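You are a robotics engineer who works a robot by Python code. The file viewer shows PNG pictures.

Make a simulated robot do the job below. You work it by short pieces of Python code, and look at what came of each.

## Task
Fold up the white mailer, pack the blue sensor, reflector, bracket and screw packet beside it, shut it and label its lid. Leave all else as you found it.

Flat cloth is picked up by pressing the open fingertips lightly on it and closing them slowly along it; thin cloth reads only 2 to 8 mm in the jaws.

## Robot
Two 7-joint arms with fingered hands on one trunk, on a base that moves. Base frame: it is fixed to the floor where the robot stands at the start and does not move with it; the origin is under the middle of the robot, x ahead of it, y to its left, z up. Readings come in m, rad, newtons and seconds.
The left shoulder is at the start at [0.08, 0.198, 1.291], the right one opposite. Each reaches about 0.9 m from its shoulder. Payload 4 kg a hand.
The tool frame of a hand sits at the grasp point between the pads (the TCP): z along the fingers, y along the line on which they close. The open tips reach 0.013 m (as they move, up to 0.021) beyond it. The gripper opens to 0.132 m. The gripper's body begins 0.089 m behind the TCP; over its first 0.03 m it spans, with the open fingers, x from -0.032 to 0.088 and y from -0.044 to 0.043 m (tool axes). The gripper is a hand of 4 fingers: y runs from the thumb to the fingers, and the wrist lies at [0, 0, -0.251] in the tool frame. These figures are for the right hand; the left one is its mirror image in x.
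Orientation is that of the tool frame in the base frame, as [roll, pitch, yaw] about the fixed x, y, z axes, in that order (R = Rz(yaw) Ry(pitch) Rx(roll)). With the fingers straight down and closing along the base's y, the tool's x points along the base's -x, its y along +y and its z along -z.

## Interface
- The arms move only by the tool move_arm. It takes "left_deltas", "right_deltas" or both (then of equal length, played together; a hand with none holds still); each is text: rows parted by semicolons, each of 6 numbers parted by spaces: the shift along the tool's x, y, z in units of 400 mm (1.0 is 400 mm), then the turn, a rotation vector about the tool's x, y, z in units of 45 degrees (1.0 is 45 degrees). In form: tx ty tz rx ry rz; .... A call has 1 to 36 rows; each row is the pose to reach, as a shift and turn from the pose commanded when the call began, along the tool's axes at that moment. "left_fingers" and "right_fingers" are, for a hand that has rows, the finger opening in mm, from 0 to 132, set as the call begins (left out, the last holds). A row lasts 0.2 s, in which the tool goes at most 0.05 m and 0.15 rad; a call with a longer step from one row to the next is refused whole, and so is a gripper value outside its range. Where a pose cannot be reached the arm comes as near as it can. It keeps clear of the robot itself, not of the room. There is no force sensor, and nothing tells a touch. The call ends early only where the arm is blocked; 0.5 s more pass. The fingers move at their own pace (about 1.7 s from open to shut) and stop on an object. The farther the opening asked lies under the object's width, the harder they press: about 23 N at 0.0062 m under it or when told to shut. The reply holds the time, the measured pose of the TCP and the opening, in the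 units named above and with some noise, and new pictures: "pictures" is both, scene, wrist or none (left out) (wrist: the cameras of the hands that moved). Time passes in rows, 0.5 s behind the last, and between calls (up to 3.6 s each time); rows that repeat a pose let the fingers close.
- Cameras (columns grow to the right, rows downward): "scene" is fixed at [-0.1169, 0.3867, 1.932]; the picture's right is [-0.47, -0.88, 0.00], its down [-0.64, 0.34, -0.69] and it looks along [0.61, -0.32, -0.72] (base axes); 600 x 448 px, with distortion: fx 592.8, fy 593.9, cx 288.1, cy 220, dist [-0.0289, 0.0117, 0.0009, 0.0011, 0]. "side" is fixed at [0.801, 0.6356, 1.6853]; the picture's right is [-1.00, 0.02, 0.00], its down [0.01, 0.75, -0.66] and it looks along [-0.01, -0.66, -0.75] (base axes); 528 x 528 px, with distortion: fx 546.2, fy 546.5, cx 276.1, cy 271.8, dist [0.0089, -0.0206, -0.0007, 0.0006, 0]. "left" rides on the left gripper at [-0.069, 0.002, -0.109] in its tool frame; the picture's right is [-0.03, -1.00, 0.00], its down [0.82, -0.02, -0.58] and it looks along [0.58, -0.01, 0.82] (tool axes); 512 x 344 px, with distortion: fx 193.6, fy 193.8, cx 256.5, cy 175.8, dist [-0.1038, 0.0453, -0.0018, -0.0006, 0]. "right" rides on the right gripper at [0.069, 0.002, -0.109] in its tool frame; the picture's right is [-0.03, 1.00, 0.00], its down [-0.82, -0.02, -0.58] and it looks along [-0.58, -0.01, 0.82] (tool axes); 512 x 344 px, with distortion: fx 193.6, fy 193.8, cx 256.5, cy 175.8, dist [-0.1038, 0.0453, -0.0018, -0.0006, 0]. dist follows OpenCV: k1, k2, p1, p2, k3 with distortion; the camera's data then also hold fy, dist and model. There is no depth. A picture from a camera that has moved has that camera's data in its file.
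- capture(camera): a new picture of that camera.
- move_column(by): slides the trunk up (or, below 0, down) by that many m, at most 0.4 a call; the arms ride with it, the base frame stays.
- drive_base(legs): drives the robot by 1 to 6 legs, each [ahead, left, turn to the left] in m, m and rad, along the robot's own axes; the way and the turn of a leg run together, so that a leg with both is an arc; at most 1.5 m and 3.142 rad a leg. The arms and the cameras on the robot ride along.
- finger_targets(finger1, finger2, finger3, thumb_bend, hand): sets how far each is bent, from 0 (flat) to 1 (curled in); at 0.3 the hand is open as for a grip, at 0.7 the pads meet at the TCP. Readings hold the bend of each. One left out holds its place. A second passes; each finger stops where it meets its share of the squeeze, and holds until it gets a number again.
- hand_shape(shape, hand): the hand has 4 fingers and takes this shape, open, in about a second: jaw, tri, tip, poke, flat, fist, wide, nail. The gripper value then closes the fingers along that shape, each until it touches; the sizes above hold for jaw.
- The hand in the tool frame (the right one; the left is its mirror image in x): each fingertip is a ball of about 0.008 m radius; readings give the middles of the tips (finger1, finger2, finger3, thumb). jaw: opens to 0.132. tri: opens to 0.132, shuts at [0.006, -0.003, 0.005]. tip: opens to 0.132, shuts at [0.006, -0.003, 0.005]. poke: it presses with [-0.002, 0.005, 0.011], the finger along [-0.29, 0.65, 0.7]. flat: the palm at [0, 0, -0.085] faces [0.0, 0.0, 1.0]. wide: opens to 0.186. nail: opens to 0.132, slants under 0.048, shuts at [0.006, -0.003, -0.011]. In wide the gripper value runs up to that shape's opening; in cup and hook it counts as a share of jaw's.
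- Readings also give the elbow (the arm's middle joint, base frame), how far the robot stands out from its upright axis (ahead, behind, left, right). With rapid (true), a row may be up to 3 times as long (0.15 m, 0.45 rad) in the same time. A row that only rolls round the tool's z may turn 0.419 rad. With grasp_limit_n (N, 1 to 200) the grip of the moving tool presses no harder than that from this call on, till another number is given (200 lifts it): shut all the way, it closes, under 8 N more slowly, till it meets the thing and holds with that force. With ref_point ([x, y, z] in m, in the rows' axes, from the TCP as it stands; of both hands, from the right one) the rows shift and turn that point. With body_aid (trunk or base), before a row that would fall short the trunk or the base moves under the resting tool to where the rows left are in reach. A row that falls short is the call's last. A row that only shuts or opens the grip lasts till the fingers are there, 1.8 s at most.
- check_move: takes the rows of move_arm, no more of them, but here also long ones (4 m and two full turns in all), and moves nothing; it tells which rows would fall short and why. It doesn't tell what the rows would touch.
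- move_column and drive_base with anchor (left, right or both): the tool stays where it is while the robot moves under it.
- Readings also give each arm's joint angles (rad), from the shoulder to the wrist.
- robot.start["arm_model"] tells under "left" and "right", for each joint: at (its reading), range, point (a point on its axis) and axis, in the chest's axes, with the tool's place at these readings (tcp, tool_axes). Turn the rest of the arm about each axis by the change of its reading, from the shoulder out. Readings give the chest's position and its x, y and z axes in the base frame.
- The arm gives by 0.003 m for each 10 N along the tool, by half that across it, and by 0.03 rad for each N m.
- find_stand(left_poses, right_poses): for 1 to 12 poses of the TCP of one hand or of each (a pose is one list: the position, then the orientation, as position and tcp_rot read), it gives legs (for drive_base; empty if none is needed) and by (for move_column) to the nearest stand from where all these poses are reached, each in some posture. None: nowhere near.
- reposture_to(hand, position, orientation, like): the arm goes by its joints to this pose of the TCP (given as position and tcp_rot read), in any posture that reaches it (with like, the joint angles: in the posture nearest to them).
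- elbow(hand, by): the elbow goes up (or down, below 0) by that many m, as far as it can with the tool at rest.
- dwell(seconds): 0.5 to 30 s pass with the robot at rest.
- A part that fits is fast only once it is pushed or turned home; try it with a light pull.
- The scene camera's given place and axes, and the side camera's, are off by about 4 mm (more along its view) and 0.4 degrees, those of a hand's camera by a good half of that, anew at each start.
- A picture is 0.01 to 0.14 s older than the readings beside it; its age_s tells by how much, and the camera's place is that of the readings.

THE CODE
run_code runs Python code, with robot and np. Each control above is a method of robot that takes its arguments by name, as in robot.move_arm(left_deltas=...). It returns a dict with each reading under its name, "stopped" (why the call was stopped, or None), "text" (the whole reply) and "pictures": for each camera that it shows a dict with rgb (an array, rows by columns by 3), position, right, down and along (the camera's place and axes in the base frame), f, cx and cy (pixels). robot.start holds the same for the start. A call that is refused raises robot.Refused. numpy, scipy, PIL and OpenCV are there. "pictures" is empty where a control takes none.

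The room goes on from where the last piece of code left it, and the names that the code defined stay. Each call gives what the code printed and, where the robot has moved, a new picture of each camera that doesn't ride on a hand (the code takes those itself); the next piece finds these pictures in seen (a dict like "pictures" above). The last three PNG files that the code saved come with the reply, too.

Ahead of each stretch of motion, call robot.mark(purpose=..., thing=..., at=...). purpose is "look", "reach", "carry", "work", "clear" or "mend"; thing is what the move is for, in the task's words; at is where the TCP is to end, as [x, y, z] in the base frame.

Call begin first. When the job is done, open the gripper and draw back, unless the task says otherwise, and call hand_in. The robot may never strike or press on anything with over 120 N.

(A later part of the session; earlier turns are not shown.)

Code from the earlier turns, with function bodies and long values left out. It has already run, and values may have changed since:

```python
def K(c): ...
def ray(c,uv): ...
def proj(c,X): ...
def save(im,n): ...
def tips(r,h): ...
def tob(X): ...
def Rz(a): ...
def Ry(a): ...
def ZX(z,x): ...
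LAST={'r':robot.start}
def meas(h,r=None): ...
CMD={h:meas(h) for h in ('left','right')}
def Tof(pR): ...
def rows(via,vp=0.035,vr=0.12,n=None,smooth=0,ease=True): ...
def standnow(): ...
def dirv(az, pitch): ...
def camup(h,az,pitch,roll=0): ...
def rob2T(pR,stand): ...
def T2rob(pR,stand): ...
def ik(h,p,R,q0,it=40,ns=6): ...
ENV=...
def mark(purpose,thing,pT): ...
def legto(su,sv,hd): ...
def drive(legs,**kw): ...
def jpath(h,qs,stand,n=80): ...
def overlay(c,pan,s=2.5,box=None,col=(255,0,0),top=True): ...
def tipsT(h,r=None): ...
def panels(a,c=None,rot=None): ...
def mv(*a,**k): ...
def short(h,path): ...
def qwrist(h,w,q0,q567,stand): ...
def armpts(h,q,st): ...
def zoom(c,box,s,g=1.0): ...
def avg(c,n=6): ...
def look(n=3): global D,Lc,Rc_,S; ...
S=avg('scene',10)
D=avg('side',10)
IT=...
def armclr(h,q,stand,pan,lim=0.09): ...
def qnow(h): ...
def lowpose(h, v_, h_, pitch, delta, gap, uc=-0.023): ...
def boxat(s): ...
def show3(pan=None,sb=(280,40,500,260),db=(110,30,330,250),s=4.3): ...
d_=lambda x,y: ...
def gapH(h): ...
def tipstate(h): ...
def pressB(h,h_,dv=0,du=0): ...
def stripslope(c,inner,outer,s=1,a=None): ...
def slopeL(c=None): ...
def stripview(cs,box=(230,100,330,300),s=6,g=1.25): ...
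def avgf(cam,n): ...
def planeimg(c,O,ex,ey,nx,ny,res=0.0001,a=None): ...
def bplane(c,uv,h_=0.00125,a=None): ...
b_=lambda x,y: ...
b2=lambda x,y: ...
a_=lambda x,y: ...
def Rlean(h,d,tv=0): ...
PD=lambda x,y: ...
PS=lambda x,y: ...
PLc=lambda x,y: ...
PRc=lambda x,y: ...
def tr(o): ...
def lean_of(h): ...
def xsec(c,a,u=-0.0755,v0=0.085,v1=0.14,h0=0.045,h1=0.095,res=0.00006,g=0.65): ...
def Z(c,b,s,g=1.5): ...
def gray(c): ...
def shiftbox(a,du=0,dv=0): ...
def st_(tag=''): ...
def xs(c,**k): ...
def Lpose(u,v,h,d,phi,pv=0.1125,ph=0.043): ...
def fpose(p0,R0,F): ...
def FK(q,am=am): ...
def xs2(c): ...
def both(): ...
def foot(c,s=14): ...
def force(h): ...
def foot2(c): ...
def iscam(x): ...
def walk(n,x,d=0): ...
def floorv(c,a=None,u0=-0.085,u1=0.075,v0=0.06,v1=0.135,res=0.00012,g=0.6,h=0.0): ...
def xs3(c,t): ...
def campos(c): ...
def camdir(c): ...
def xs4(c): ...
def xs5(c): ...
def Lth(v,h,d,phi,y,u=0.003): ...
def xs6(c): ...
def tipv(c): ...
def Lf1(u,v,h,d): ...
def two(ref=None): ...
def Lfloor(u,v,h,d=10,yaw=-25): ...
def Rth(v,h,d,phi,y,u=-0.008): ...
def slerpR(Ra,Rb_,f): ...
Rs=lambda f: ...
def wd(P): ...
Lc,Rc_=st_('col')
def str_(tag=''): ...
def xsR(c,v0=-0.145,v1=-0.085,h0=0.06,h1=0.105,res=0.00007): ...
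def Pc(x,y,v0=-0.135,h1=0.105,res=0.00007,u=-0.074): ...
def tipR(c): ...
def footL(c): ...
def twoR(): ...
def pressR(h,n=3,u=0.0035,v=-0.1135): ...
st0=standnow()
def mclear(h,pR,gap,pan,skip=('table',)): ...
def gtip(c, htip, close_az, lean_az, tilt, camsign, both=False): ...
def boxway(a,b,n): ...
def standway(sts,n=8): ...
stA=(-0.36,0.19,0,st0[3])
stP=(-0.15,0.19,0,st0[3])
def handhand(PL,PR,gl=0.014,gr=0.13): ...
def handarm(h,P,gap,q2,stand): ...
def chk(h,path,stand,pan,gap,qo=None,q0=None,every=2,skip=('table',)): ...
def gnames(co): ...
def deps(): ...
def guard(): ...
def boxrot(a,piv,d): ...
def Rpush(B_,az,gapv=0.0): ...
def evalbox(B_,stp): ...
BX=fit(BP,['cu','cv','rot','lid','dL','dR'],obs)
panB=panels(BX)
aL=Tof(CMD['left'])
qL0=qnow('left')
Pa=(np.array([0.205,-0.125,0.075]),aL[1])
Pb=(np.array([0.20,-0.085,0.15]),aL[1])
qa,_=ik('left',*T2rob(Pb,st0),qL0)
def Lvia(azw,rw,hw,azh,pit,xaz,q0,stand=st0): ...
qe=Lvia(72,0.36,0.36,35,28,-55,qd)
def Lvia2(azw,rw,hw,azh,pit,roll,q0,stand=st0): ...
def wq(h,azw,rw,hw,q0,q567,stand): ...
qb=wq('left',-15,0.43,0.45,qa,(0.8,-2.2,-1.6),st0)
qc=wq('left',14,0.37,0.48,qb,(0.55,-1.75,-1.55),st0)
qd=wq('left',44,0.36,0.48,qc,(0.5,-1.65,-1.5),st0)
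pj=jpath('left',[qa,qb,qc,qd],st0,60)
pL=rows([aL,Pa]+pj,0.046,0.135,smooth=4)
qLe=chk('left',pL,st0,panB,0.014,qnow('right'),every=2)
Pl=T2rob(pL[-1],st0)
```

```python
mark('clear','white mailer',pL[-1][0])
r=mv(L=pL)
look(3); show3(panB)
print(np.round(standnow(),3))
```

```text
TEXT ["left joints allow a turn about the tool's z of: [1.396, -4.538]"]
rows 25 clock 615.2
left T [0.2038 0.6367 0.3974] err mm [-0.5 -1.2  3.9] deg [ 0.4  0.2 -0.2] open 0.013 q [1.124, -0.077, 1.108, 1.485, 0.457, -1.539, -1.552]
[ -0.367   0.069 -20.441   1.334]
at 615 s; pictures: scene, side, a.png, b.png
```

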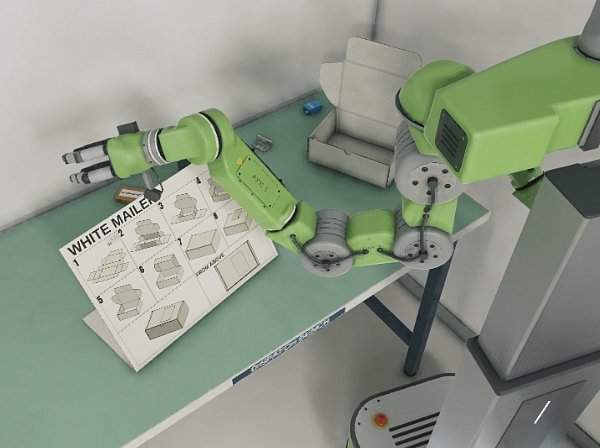

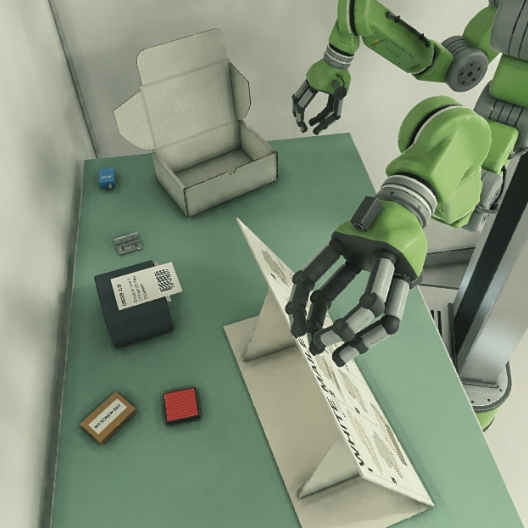

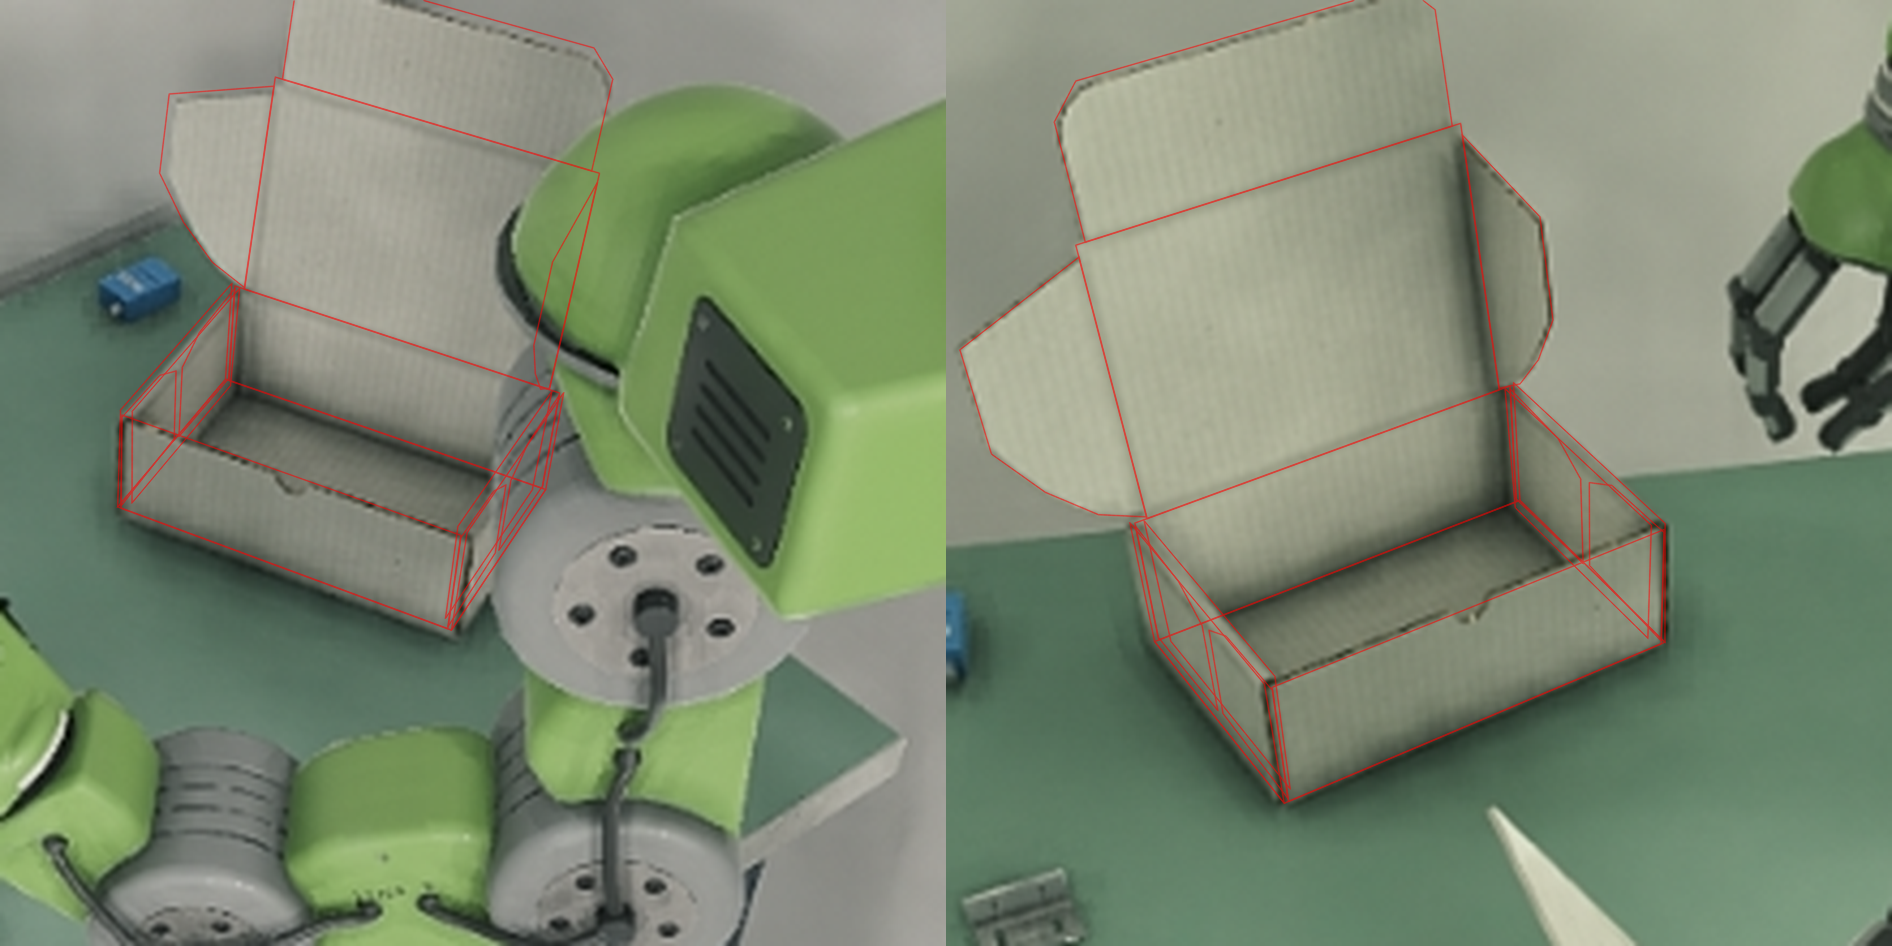

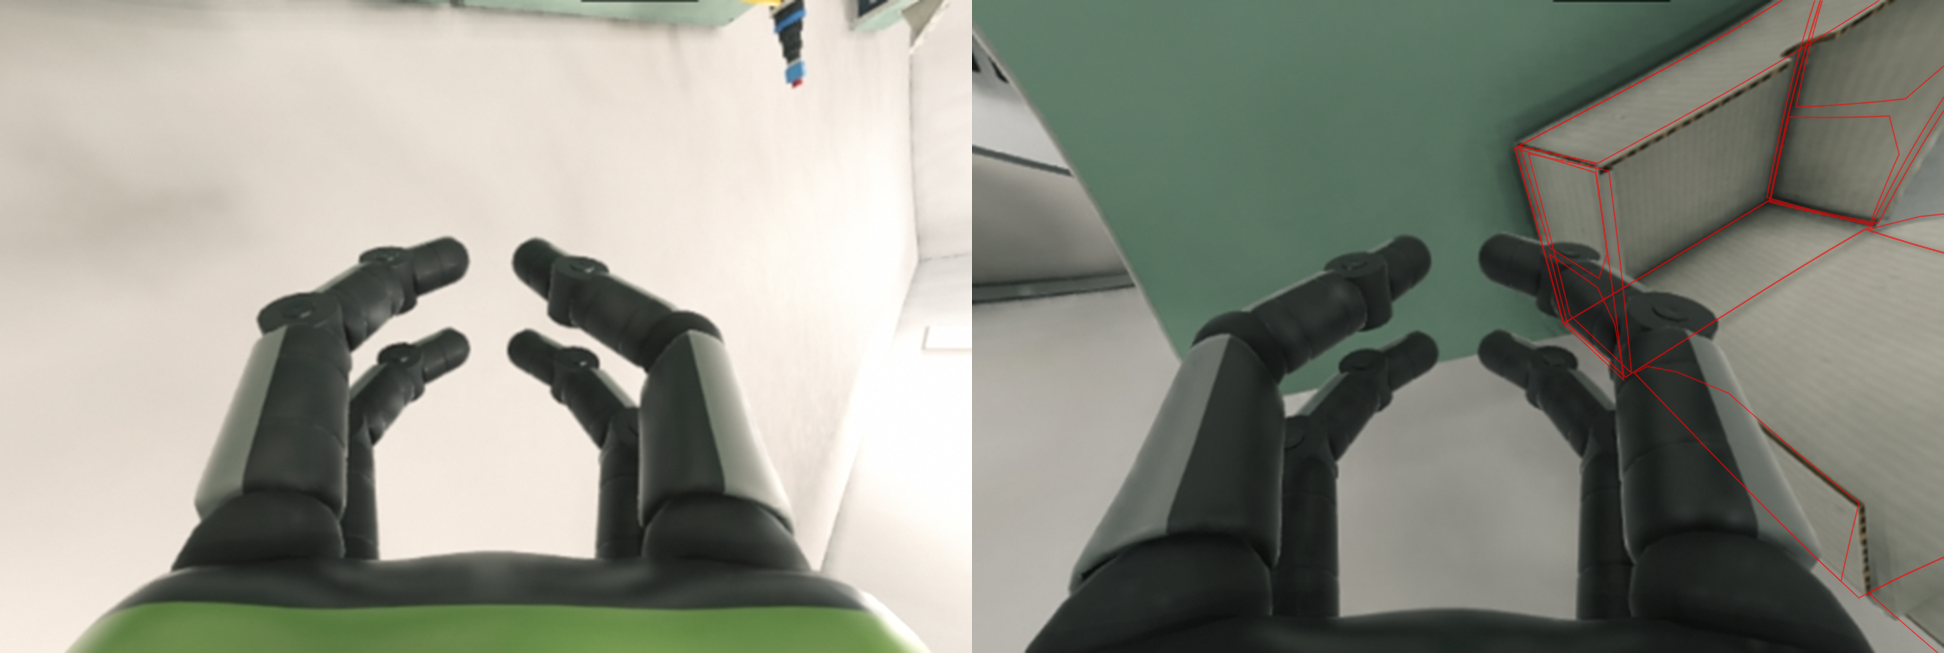

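```python
save(np.hstack([zoom(D,(380,130,528,470),3,1.4),zoom(S,(340,108,600,448),3,1.4)]),'a.png')
st0=standnow()
for c_,px_ in ((D,(456,355)),(D,(478,375)),(S,(470,338)),(S,(520,400))):
    o_,d_=ray(c_,px_)
    print([np.round(T2rob((tob(o_+d_*(z_-o_[2])/d_[2]),np.eye(3)),st0)[0][:2],3).tolist() for z_ in (0.2,0.3,0.5,0.7)])
```

```text
[[-0.088, 0.011], [-0.059, 0.08], [-0.002, 0.217], [0.055, 0.354]]
[[-0.15, 0.075], [-0.118, 0.139], [-0.052, 0.268], [0.013, 0.396]]
[[0.321, -0.303], [0.272, -0.249], [0.174, -0.142], [0.076, -0.034]]
[[0.071, -0.336], [0.037, -0.281], [-0.032, -0.169], [-0.101, -0.058]]
at 615 s; pictures: a.png
```

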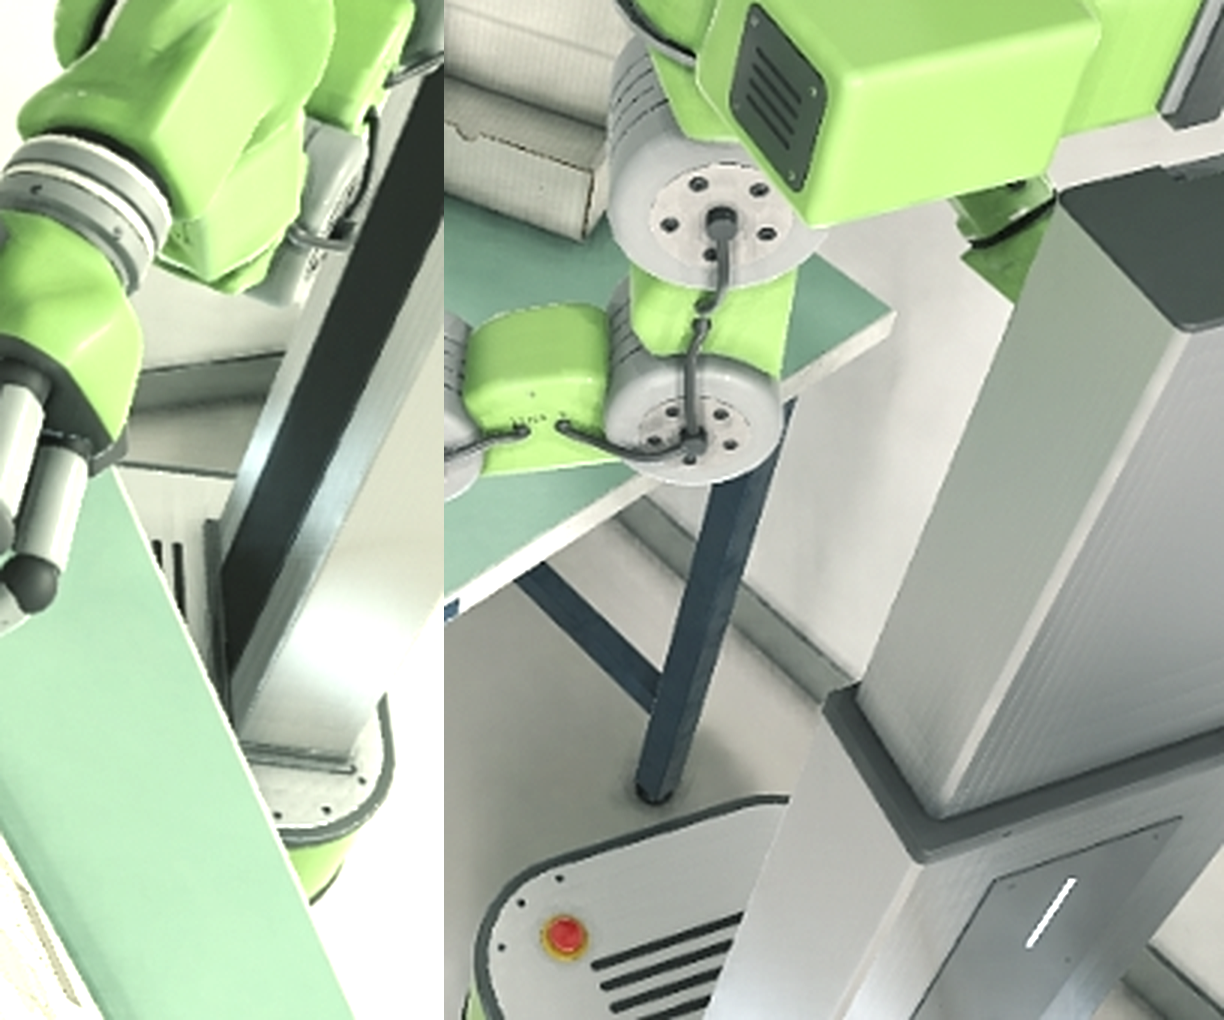

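```python
Pr=T2rob(Tof(meas('right')),st0); print(min(mclear('right',rob2T(Pr,s),0.02,panB) for s in standway([st0,stA,stP])))
mark('reach','blue sensor',rob2T(Pr,stP)[0])
r=drive([legto(-0.36,0.19,0),[0.21,0,0]])
stp=standnow(); look(3); show3(panB)
```

```text
(0.054, 'F/tip')
None 618.7 [-0.142  0.19  -0.044  1.333] [0.475, 0.275, 0.759, 0.31]
left T [0.1965 0.9229 0.3981] err mm [0. 0. 0.] deg [0. 0. 0.] open 0.013 q [1.122, -0.077, 1.107, 1.487, 0.454, -1.531, -1.548]
right T [0.2816 0.1559 0.1193] err mm [0. 0. 0.] deg [0. 0. 0.] open 0.0139 q [-0.464, -0.538, 1.045, 1.688, 0.833, -2.344, 0.96]
at 619 s; pictures: scene, side, a.png, b.png
```

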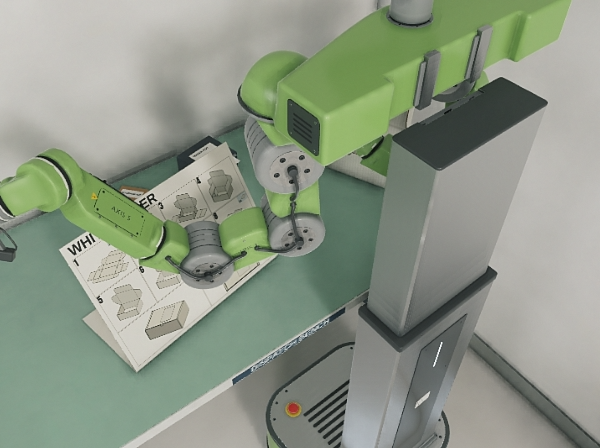

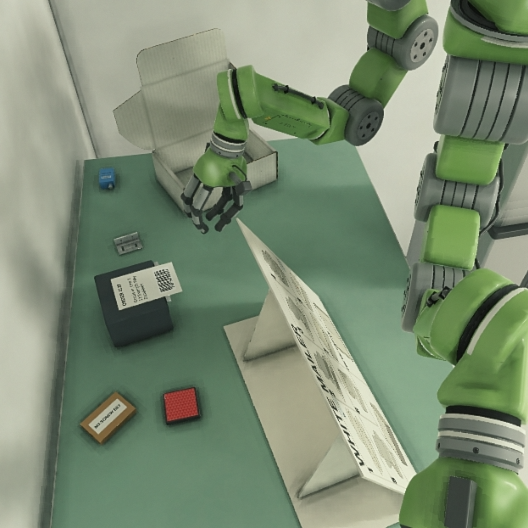

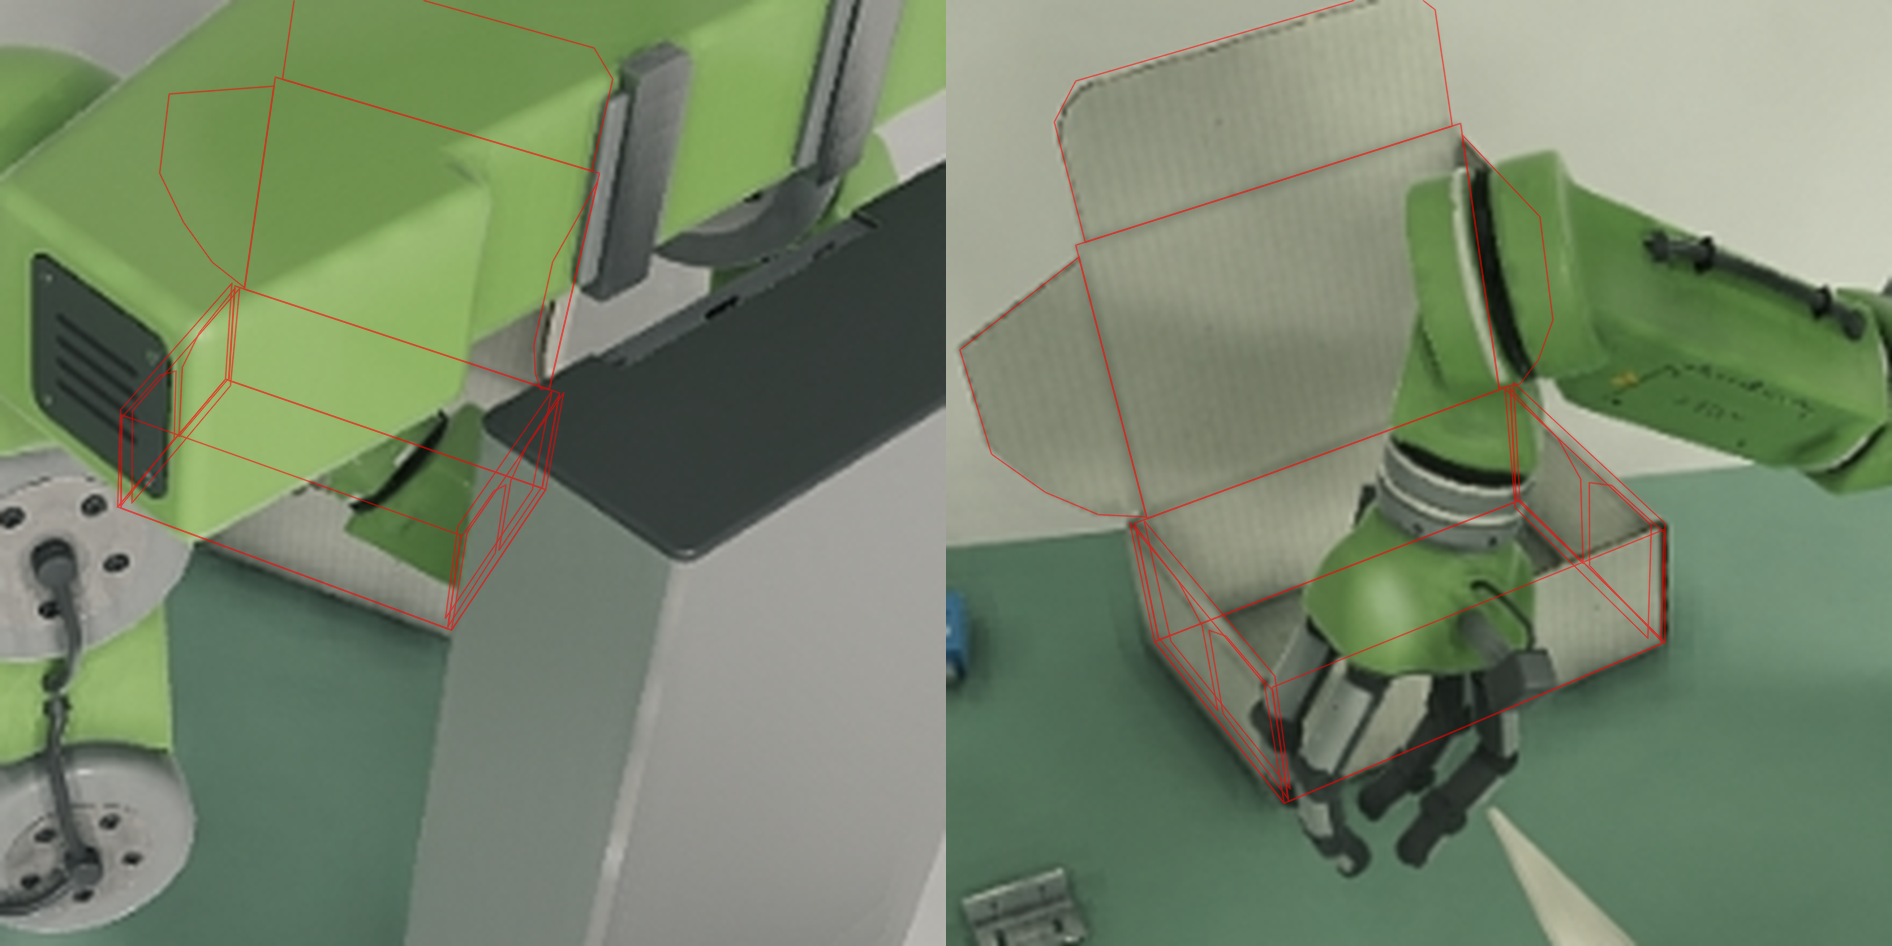

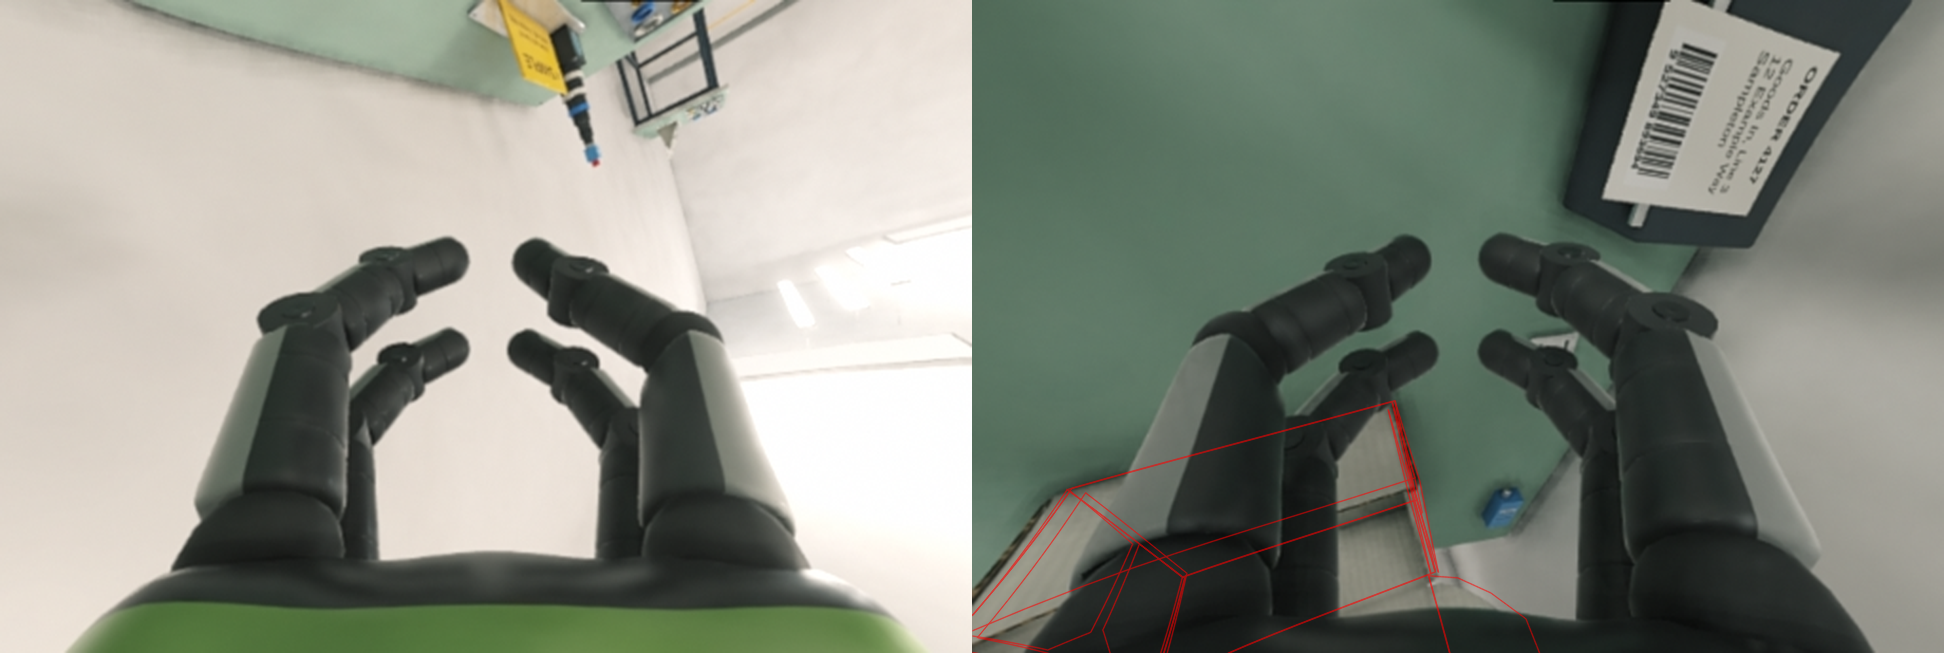

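```python
LBL=dict(R=avg('right',6),D=avg('side',6))
save(np.hstack([overlay(LBL['R'],{k_:np.array(v_) for k_,v_ in ENV.items() if k_[:4] in('disp','labe')},5,(300,0,500,160)),overlay(LBL['D'],{k_:np.array(v_) for k_,v_ in ENV.items() if k_[:4] in('disp','labe')},8,(85,250,195,350))]),'a.png')
def sidelean(P,c_,side):
    Rr=Ry(side); return (c_+Rr@(P[0]-c_),Rr@P[1])
def sensP(c,tilt=18,side=3,caz=1): return sidelean(gtip(c,0.009,caz,-90,tilt,-1,True),np.array([*c,0.008]),side)
Gs=sensP(IT['sensor']['c']); pre=(Gs[0]+[0.003,0.045,0.055],Gs[1])
aR=Tof(CMD['right']); m1=(np.array([0.44,0.05,0.125]),slerpR(aR[1],Gs[1],0.6)); m2=(np.array([0.49,-0.04,0.10]),slerpR(aR[1],Gs[1],0.95))
pR=rows([aR,m1,m2,pre],0.042,0.12,smooth=8); print(len(pR))
q=chk('right',pR+[Gs],stp,panB,0.06,every=1); print(short('right',pR+rows([pre,Gs]))); guard()
```

```text
11
0 [0.298 0.145 0.12 ] e0.000 [-0.4, -0.5, 1.1, 1.6, 0.9, -2.4, 1.0] d0.34 (0.06, 'label/tip') {} 
1 [0.331 0.123 0.121] e0.000 [-0.4, -0.4, 1.1, 1.4, 0.9, -2.5, 1.0] d0.37 (0.066, 'label/tip') {} 
2 [0.363 0.101 0.122] e0.000 [-0.3, -0.2, 1.1, 1.3, 0.9, -2.5, 1.0] d0.40 (0.066, 'F/tip') {} 
3 [0.396 0.079 0.123] e0.000 [-0.3, -0.1, 1.1, 1.1, 0.8, -2.5, 1.0] d0.44 (0.066, 'oL/tip') {} 
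4 [0.428 0.056 0.124] e0.000 [-0.2, 0.1, 1.0, 0.9, 0.8, -2.5, 0.9] d0.48 (0.08, 'oL/tip') {} 
5 [0.453 0.027 0.118] e0.000 [-0.2, 0.2, 0.9, 0.8, 0.7, -2.4, 0.9] d0.52 (0.078, 'bwall/fing') {} 
6 [ 0.471 -0.007  0.109] e0.000 [-0.1, 0.4, 0.8, 0.7, 0.6, -2.4, 0.9] d0.55 (0.057, 'bwall/fing') {} 
7 [ 0.486 -0.041  0.099] e0.000 [-0.1, 0.5, 0.6, 0.7, 0.6, -2.3, 0.8] d0.57 (0.039, 'bwall/fing') {} 
8 [ 0.491 -0.078  0.086] e0.000 [-0.0, 0.6, 0.5, 0.7, 0.5, -2.3, 0.7] d0.58 (0.03, 'dL/fing') {} 
9 [ 0.492 -0.1    0.078] e0.000 [0.0, 0.6, 0.5, 0.7, 0.5, -2.2, 0.7] d0.59 (0.014, 'dL/fing') {'bwall': 0.083} 
10 [ 0.493 -0.111  0.074] e0.000 [0.0, 0.6, 0.5, 0.7, 0.5, -2.2, 0.6] d0.59 (0.01, 'dL/fing') {'bwall': 0.081} 
11 [ 0.49  -0.156  0.019] e0.000 [0.1, 0.7, 0.3, 0.7, 0.3, -2.0, 0.5] d0.61 (0.018, 'dL/palm') {'bwall': 0.083} 
every row is in reach
at 619 s; pictures: scene, side, a.png
```

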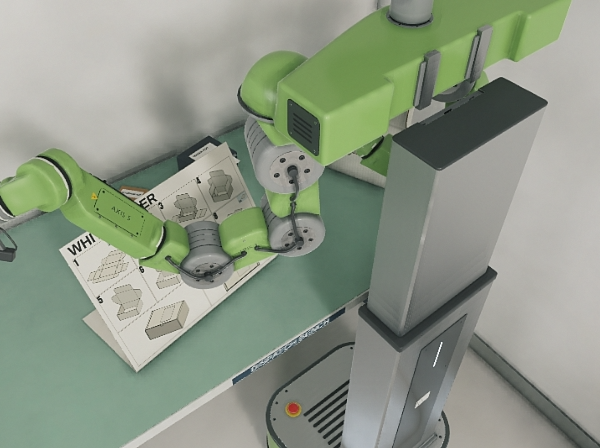

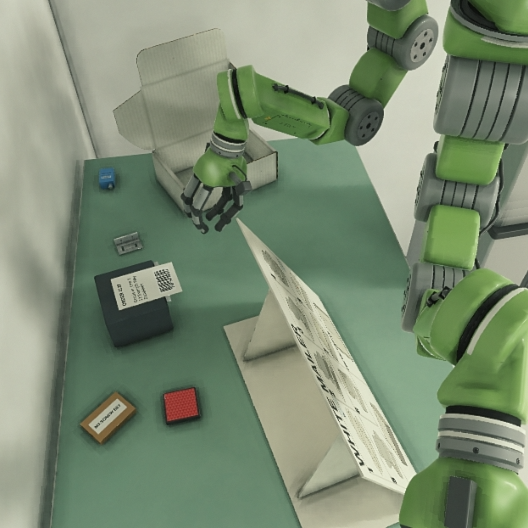

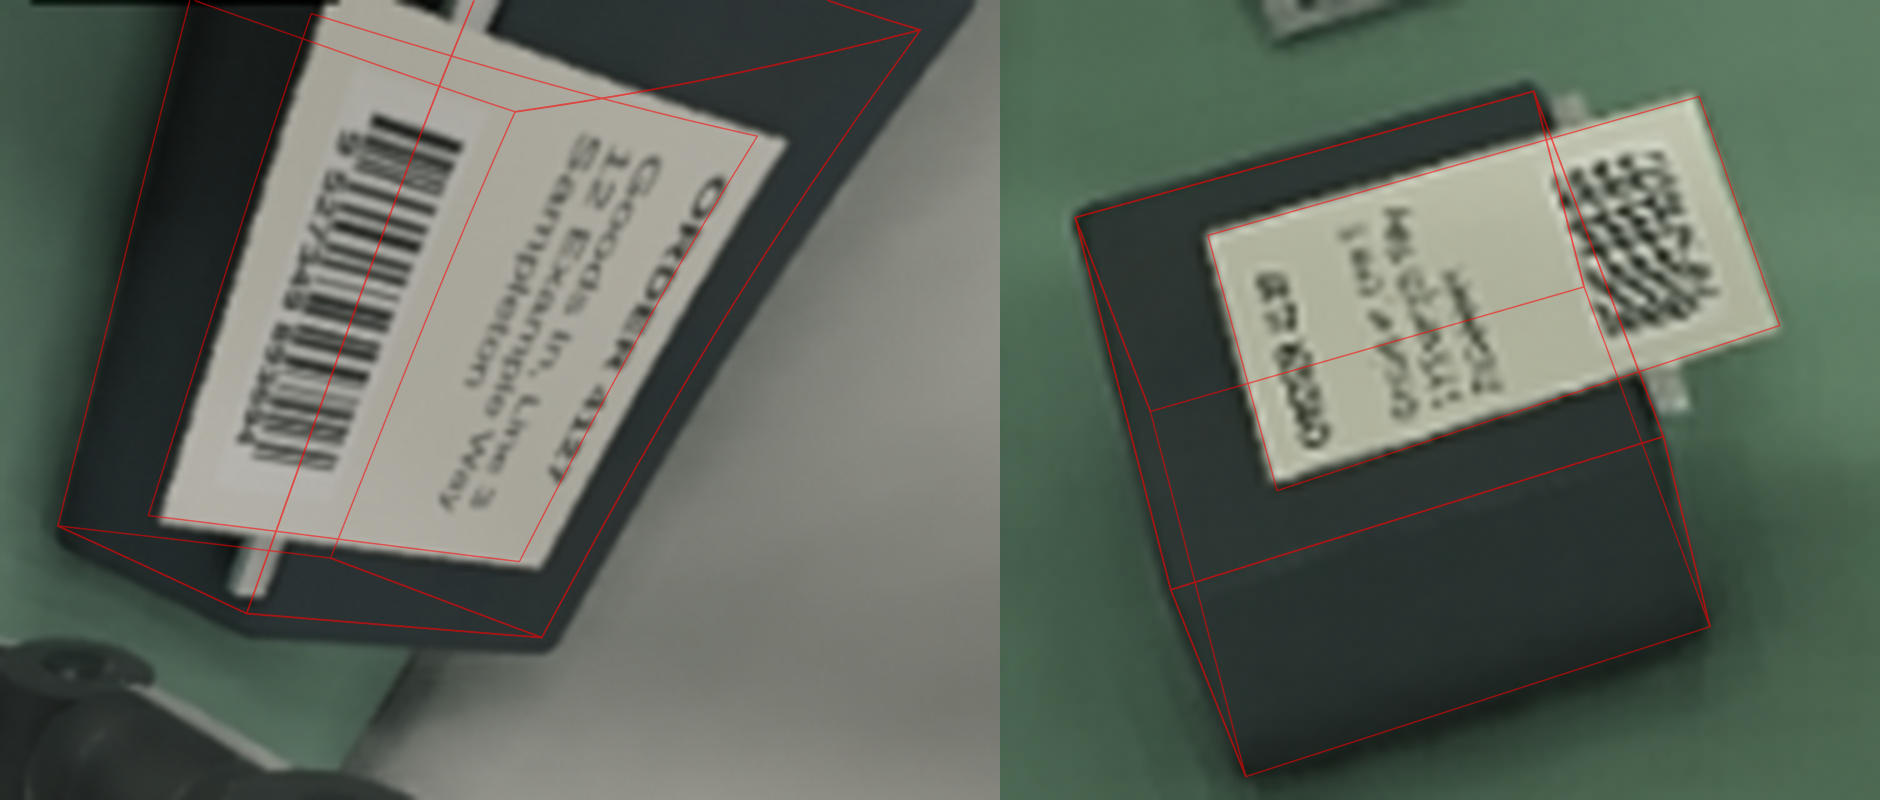

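```python
pre=(Gs[0]+[0.003,0.065,0.035],Gs[1])
m1=(np.array([0.435,0.06,0.12]),slerpR(aR[1],Gs[1],0.6)); m2=(np.array([0.487,-0.02,0.085]),slerpR(aR[1],Gs[1],0.95))
pR=rows([aR,m1,m2,pre],0.042,0.12,smooth=8); print(len(pR))
q=chk('right',pR+rows([pre,Gs],0.02),stp,panB,0.052,every=1)
assert min(mclear('right',P,0.052,panB)[0] for P in pR)>0.02
mark('reach','blue sensor',Gs[0])
r=mv(R=pR,rf=52)
look(3)
def ibox(it,h0=-0.0025):
    a_,b_,c_=it['sz']; R_=Rz(it['ang']); o_=np.array([*it['c'],0])
    f_=lambda z_: np.array([o_+R_@[sx*a_/2,sy*b_/2,0]+[0,0,z_] for sx,sy in ((1,1),(1,-1),(-1,-1),(-1,1))])
    return dict(top=f_(h0+c_),bot=f_(h0))
save(np.hstack([overlay(Rc_,{**ibox(IT['sensor']),**panB},2.6),overlay(D,ibox(IT['sensor']),8,(70,90,170,202))[:894]]),'a.png')
```

```text
11
0 [0.298 0.146 0.119] e0.000 [-0.4, -0.5, 1.1, 1.6, 0.9, -2.4, 1.0] d0.34 (0.061, 'label/tip') {} 
1 [0.33  0.126 0.12 ] e0.000 [-0.4, -0.4, 1.1, 1.4, 0.9, -2.4, 1.0] d0.37 (0.063, 'label/tip') {} 
2 [0.362 0.106 0.12 ] e0.000 [-0.3, -0.2, 1.1, 1.3, 0.9, -2.5, 1.0] d0.41 (0.07, 'disp/tip') {} 
3 [0.394 0.085 0.12 ] e0.000 [-0.3, -0.1, 1.1, 1.1, 0.8, -2.5, 1.0] d0.44 (0.07, 'oL/tip') {} 
4 [0.426 0.064 0.118] e0.000 [-0.2, 0.1, 1.0, 0.9, 0.8, -2.5, 1.0] d0.48 (0.083, 'oL/dist') {} 
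5 [0.45  0.036 0.11 ] e0.000 [-0.2, 0.2, 0.9, 0.8, 0.7, -2.4, 0.9] d0.52 (0.083, 'bwall/fing') {} 
6 [0.47  0.006 0.097] e0.000 [-0.1, 0.4, 0.8, 0.7, 0.6, -2.4, 0.9] d0.55 (0.06, 'bwall/fing') {} 
7 [ 0.485 -0.026  0.083] e0.000 [-0.1, 0.5, 0.6, 0.7, 0.5, -2.3, 0.8] d0.58 (0.043, 'bwall/fing') {} 
8 [ 0.49  -0.06   0.068] e0.000 [-0.0, 0.6, 0.5, 0.7, 0.5, -2.2, 0.7] d0.59 (0.035, 'bwall/fing') {} 
9 [ 0.492 -0.081  0.059] e0.000 [-0.0, 0.6, 0.4, 0.7, 0.4, -2.2, 0.7] d0.59 (0.033, 'bwall/fing') {'bwall': 0.084} 
10 [ 0.493 -0.091  0.054] e0.000 [0.0, 0.6, 0.4, 0.7, 0.4, -2.2, 0.7] d0.60 (0.031, 'dL/fing') {'bwall': 0.082} 
11 [ 0.492 -0.099  0.05 ] e0.000 [0.0, 0.6, 0.4, 0.7, 0.4, -2.1, 0.6] d0.60 (0.028, 'dL/fing') {'bwall': 0.082} 
12 [ 0.492 -0.114  0.042] e0.000 [0.1, 0.6, 0.4, 0.7, 0.4, -2.1, 0.6] d0.60 (0.024, 'dL/fing') {'bwall': 0.082} 
13 [ 0.491 -0.128  0.034] e0.000 [0.1, 0.6, 0.3, 0.7, 0.4, -2.1, 0.6] d0.60 (0.019, 'dL/palm') {'bwall': 0.082} 
14 [ 0.49  -0.143  0.026] e0.000 [0.1, 0.7, 0.3, 0.7, 0.4, -2.0, 0.5] d0.61 (0.018, 'dL/palm') {'bwall': 0.083} 
15 [ 0.49  -0.152  0.022] e0.000 [0.1, 0.7, 0.3, 0.7, 0.3, -2.0, 0.5] d0.61 (0.019, 'dL/palm') {'bwall': 0.083} 
16 [ 0.49  -0.156  0.019] e0.000 [0.1, 0.7, 0.3, 0.7, 0.3, -2.0, 0.5] d0.61 (0.018, 'dL/palm') {'dL': 0.085, 'bwall': 0.083} 
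TEXT ["right joints allow a turn about the tool's z of: [2.269, -3.665]"]
rows 11 clock 622.0
right T [ 0.4937 -0.0912  0.057 ] err mm [1.2 0.3 2.7] deg [0.1 0.1 0.2] open 0.0517 q [0.01, 0.6, 0.464, 0.649, 0.44, -2.166, 0.667]
at 622 s; pictures: scene, side
```

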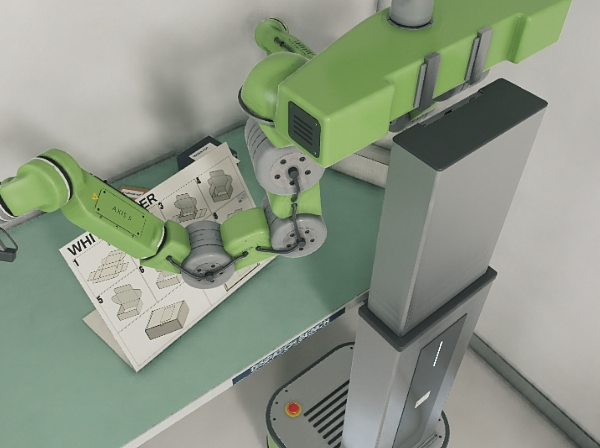

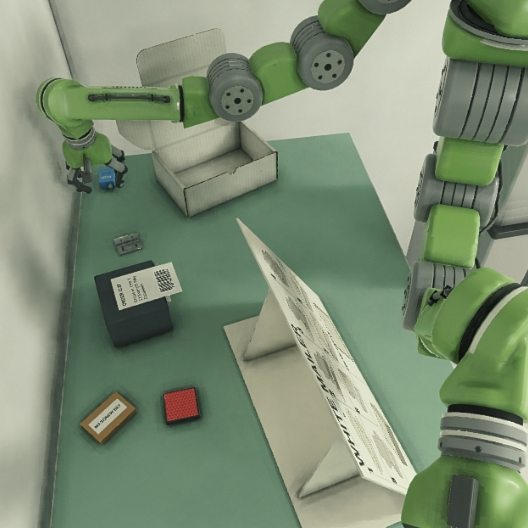

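```python
im_=np.hstack([overlay(Rc_,{**ibox(IT['sensor']),**panB},2.6),overlay(D,ibox(IT['sensor']),8,(70,90,170,202))[:894]]); print(im_.shape)
save(im_,'a.png')
```

```text
(894, 2131, 3)
at 622 s; pictures: none, as the robot has not moved
```

```python
save(np.hstack([overlay(Rc_,{**ibox(IT['sensor']),**panB},2.0),overlay(Rc_,ibox(IT['sensor']),7,(205,150,315,250))[:688]]),'a.png')
```

```text
at 622 s; pictures: a.png
```

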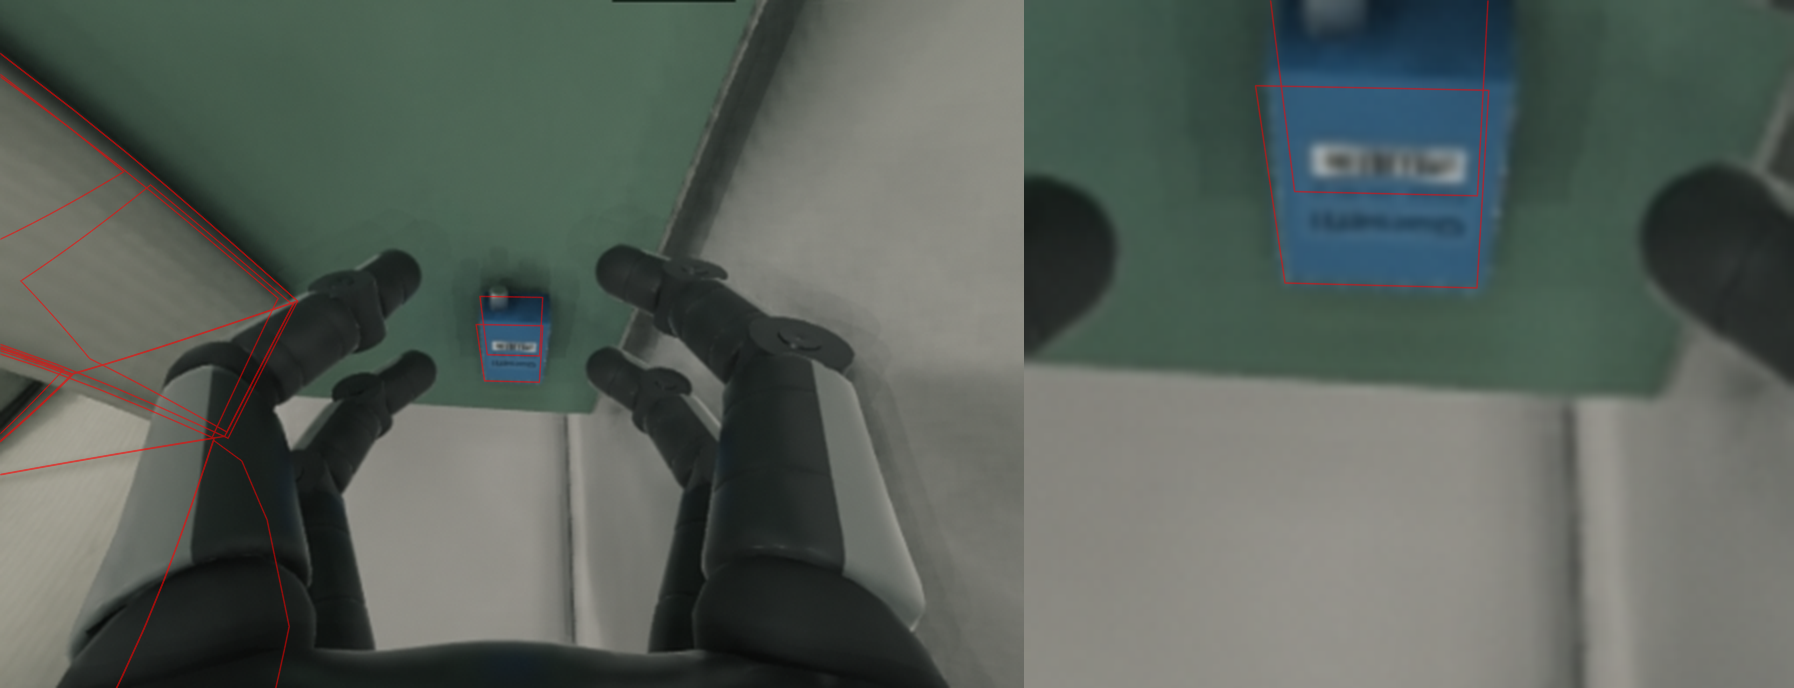

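```python
print(np.round(proj(Rc_,tips(LAST['r'],'right'))*2,0).tolist())
IT['sensor'].update(c=np.array([0.491,-0.157]),sz=(0.034,0.054,0.019))
Gs=sidelean(gtip(IT['sensor']['c'],0.0065,1,-90,15,-1,True),np.array([*IT['sensor']['c'],0.008]),2.5)
aR=Tof(CMD['right']); pR=rows([aR,(Gs[0]+[0,0.018,0.018],Gs[1]),Gs],0.025,0.1,smooth=3)
q=chk('right',pR,stp,panB,0.052,every=1)
r=mv(R=pR); look(2); print(np.round(tipsT('right'),4))
save(np.hstack([zoom(Rc_,(0,0,512,344),2.0),zoom(D,(50,110,170,225),6)[:688]]),'a.png')
```

```text
[[625.0, 275.0], [610.0, 368.0], [425.0, 370.0], [407.0, 277.0]]
0 [ 0.492 -0.102  0.05 ] e0.000 [0.0, 0.6, 0.4, 0.7, 0.4, -2.1, 0.6] d0.60 (0.026, 'dL/fing') {'bwall': 0.082} 
1 [ 0.492 -0.122  0.041] e0.000 [0.1, 0.6, 0.4, 0.7, 0.4, -2.1, 0.6] d0.60 (0.02, 'dL/palm') {'bwall': 0.083} 
2 [ 0.491 -0.141  0.03 ] e0.000 [0.1, 0.7, 0.3, 0.7, 0.4, -2.0, 0.5] d0.61 (0.018, 'dL/palm') {'bwall': 0.083} 
3 [ 0.491 -0.151  0.021] e0.000 [0.1, 0.7, 0.3, 0.7, 0.4, -2.0, 0.5] d0.61 (0.018, 'dL/palm') {'dL': 0.084, 'bwall': 0.082} 
4 [ 0.491 -0.156  0.016] e0.000 [0.1, 0.7, 0.3, 0.7, 0.4, -2.0, 0.5] d0.61 (0.019, 'dL/palm') {'dL': 0.079, 'bwall': 0.082} 
TEXT ["right joints allow a turn about the tool's z of: [2.443, -3.491]"]
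rows 5 clock 623.5
right T [ 0.491  -0.1554  0.0194] err mm [-0.3  0.3  3.4] deg [-0.2 -0.  -0.2] open 0.0519 q [0.145, 0.651, 0.347, 0.62, 0.382, -1.974, 0.469]
[[ 0.5249 -0.1383  0.0087]
 [ 0.5253 -0.1738  0.0185]
 [ 0.4571 -0.1749  0.0203]
 [ 0.4565 -0.1384  0.0111]]
at 623 s; pictures: scene, side, a.png
```

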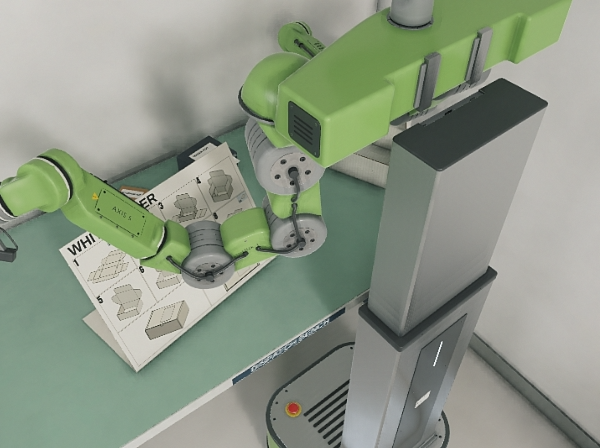

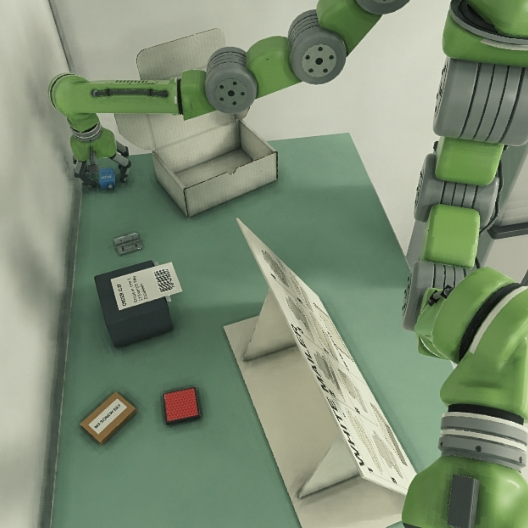

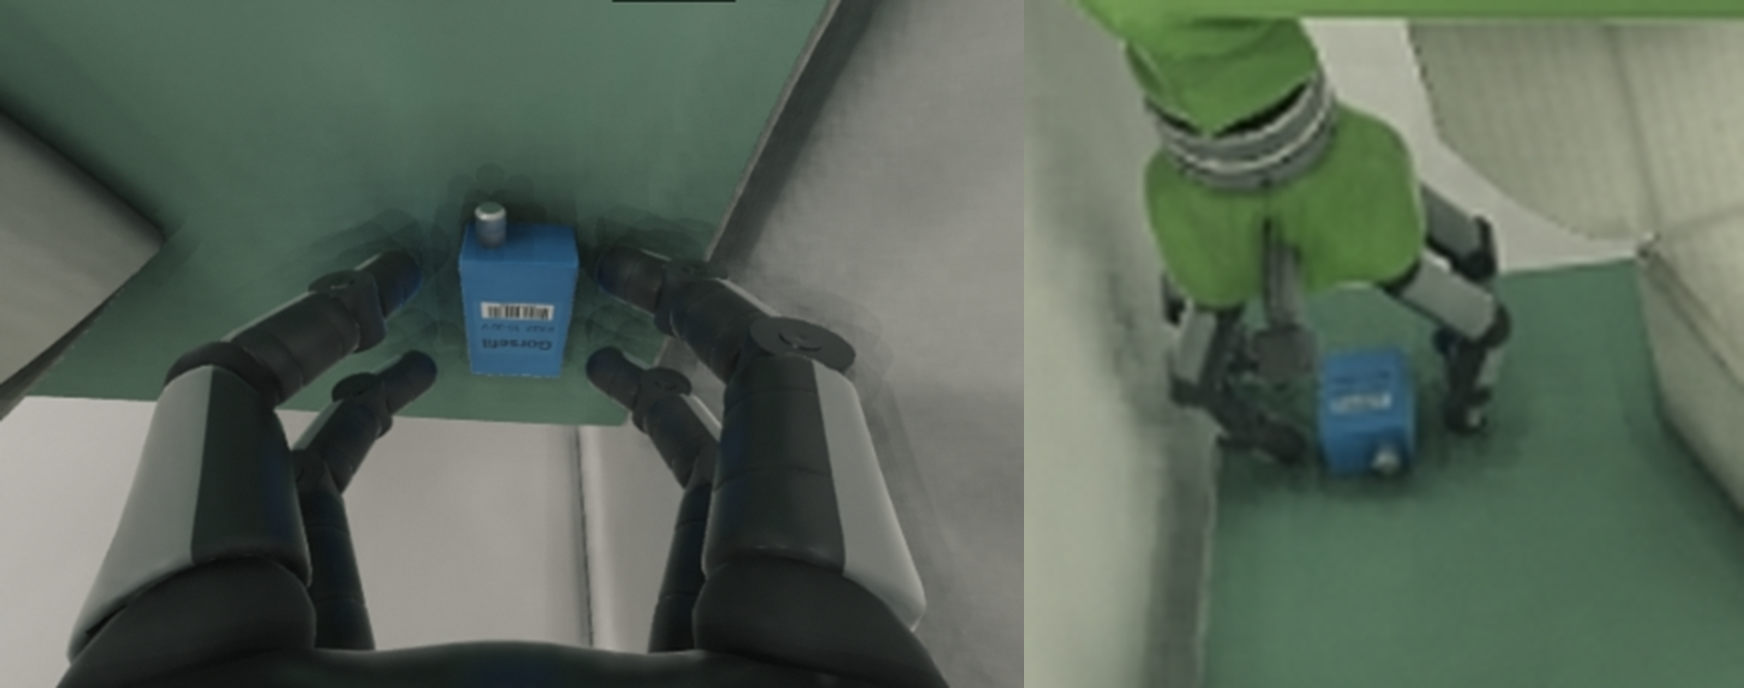

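```python
Gs2=(Gs[0]+[0.002,-0.001,-0.0015],Gs[1])
r=mv(R=[Gs2]*3,rf=26); look(2); print(np.round(tipsT('right'),4),r['right_fingertips'])
save(np.hstack([zoom(Rc_,(0,0,512,344),2.0),zoom(D,(50,110,170,225),6)[:688]]),'a.png')
```

```text
TEXT ["right joints allow a turn about the tool's z of: [2.618, -3.491]"]
rows 3 clock 624.6
right T [ 0.4926 -0.1575  0.0172] err mm [-0.8 -0.8  2.7] deg [-0.2 -0.  -0.2] open 0.0301 q [0.147, 0.67, 0.33, 0.604, 0.372, -1.957, 0.461]
[[ 0.5138 -0.1414  0.0078]
 [ 0.5133 -0.1757  0.0176]
 [ 0.472  -0.1763  0.0196]
 [ 0.4721 -0.1406  0.0086]] [[0.0175, 0.0218, 0.004], [-0.0182, 0.0204, 0.0036], [-0.0182, -0.0209, 0.0034], [0.0191, -0.0198, 0.0046]]
at 625 s; pictures: scene, side, a.png
```

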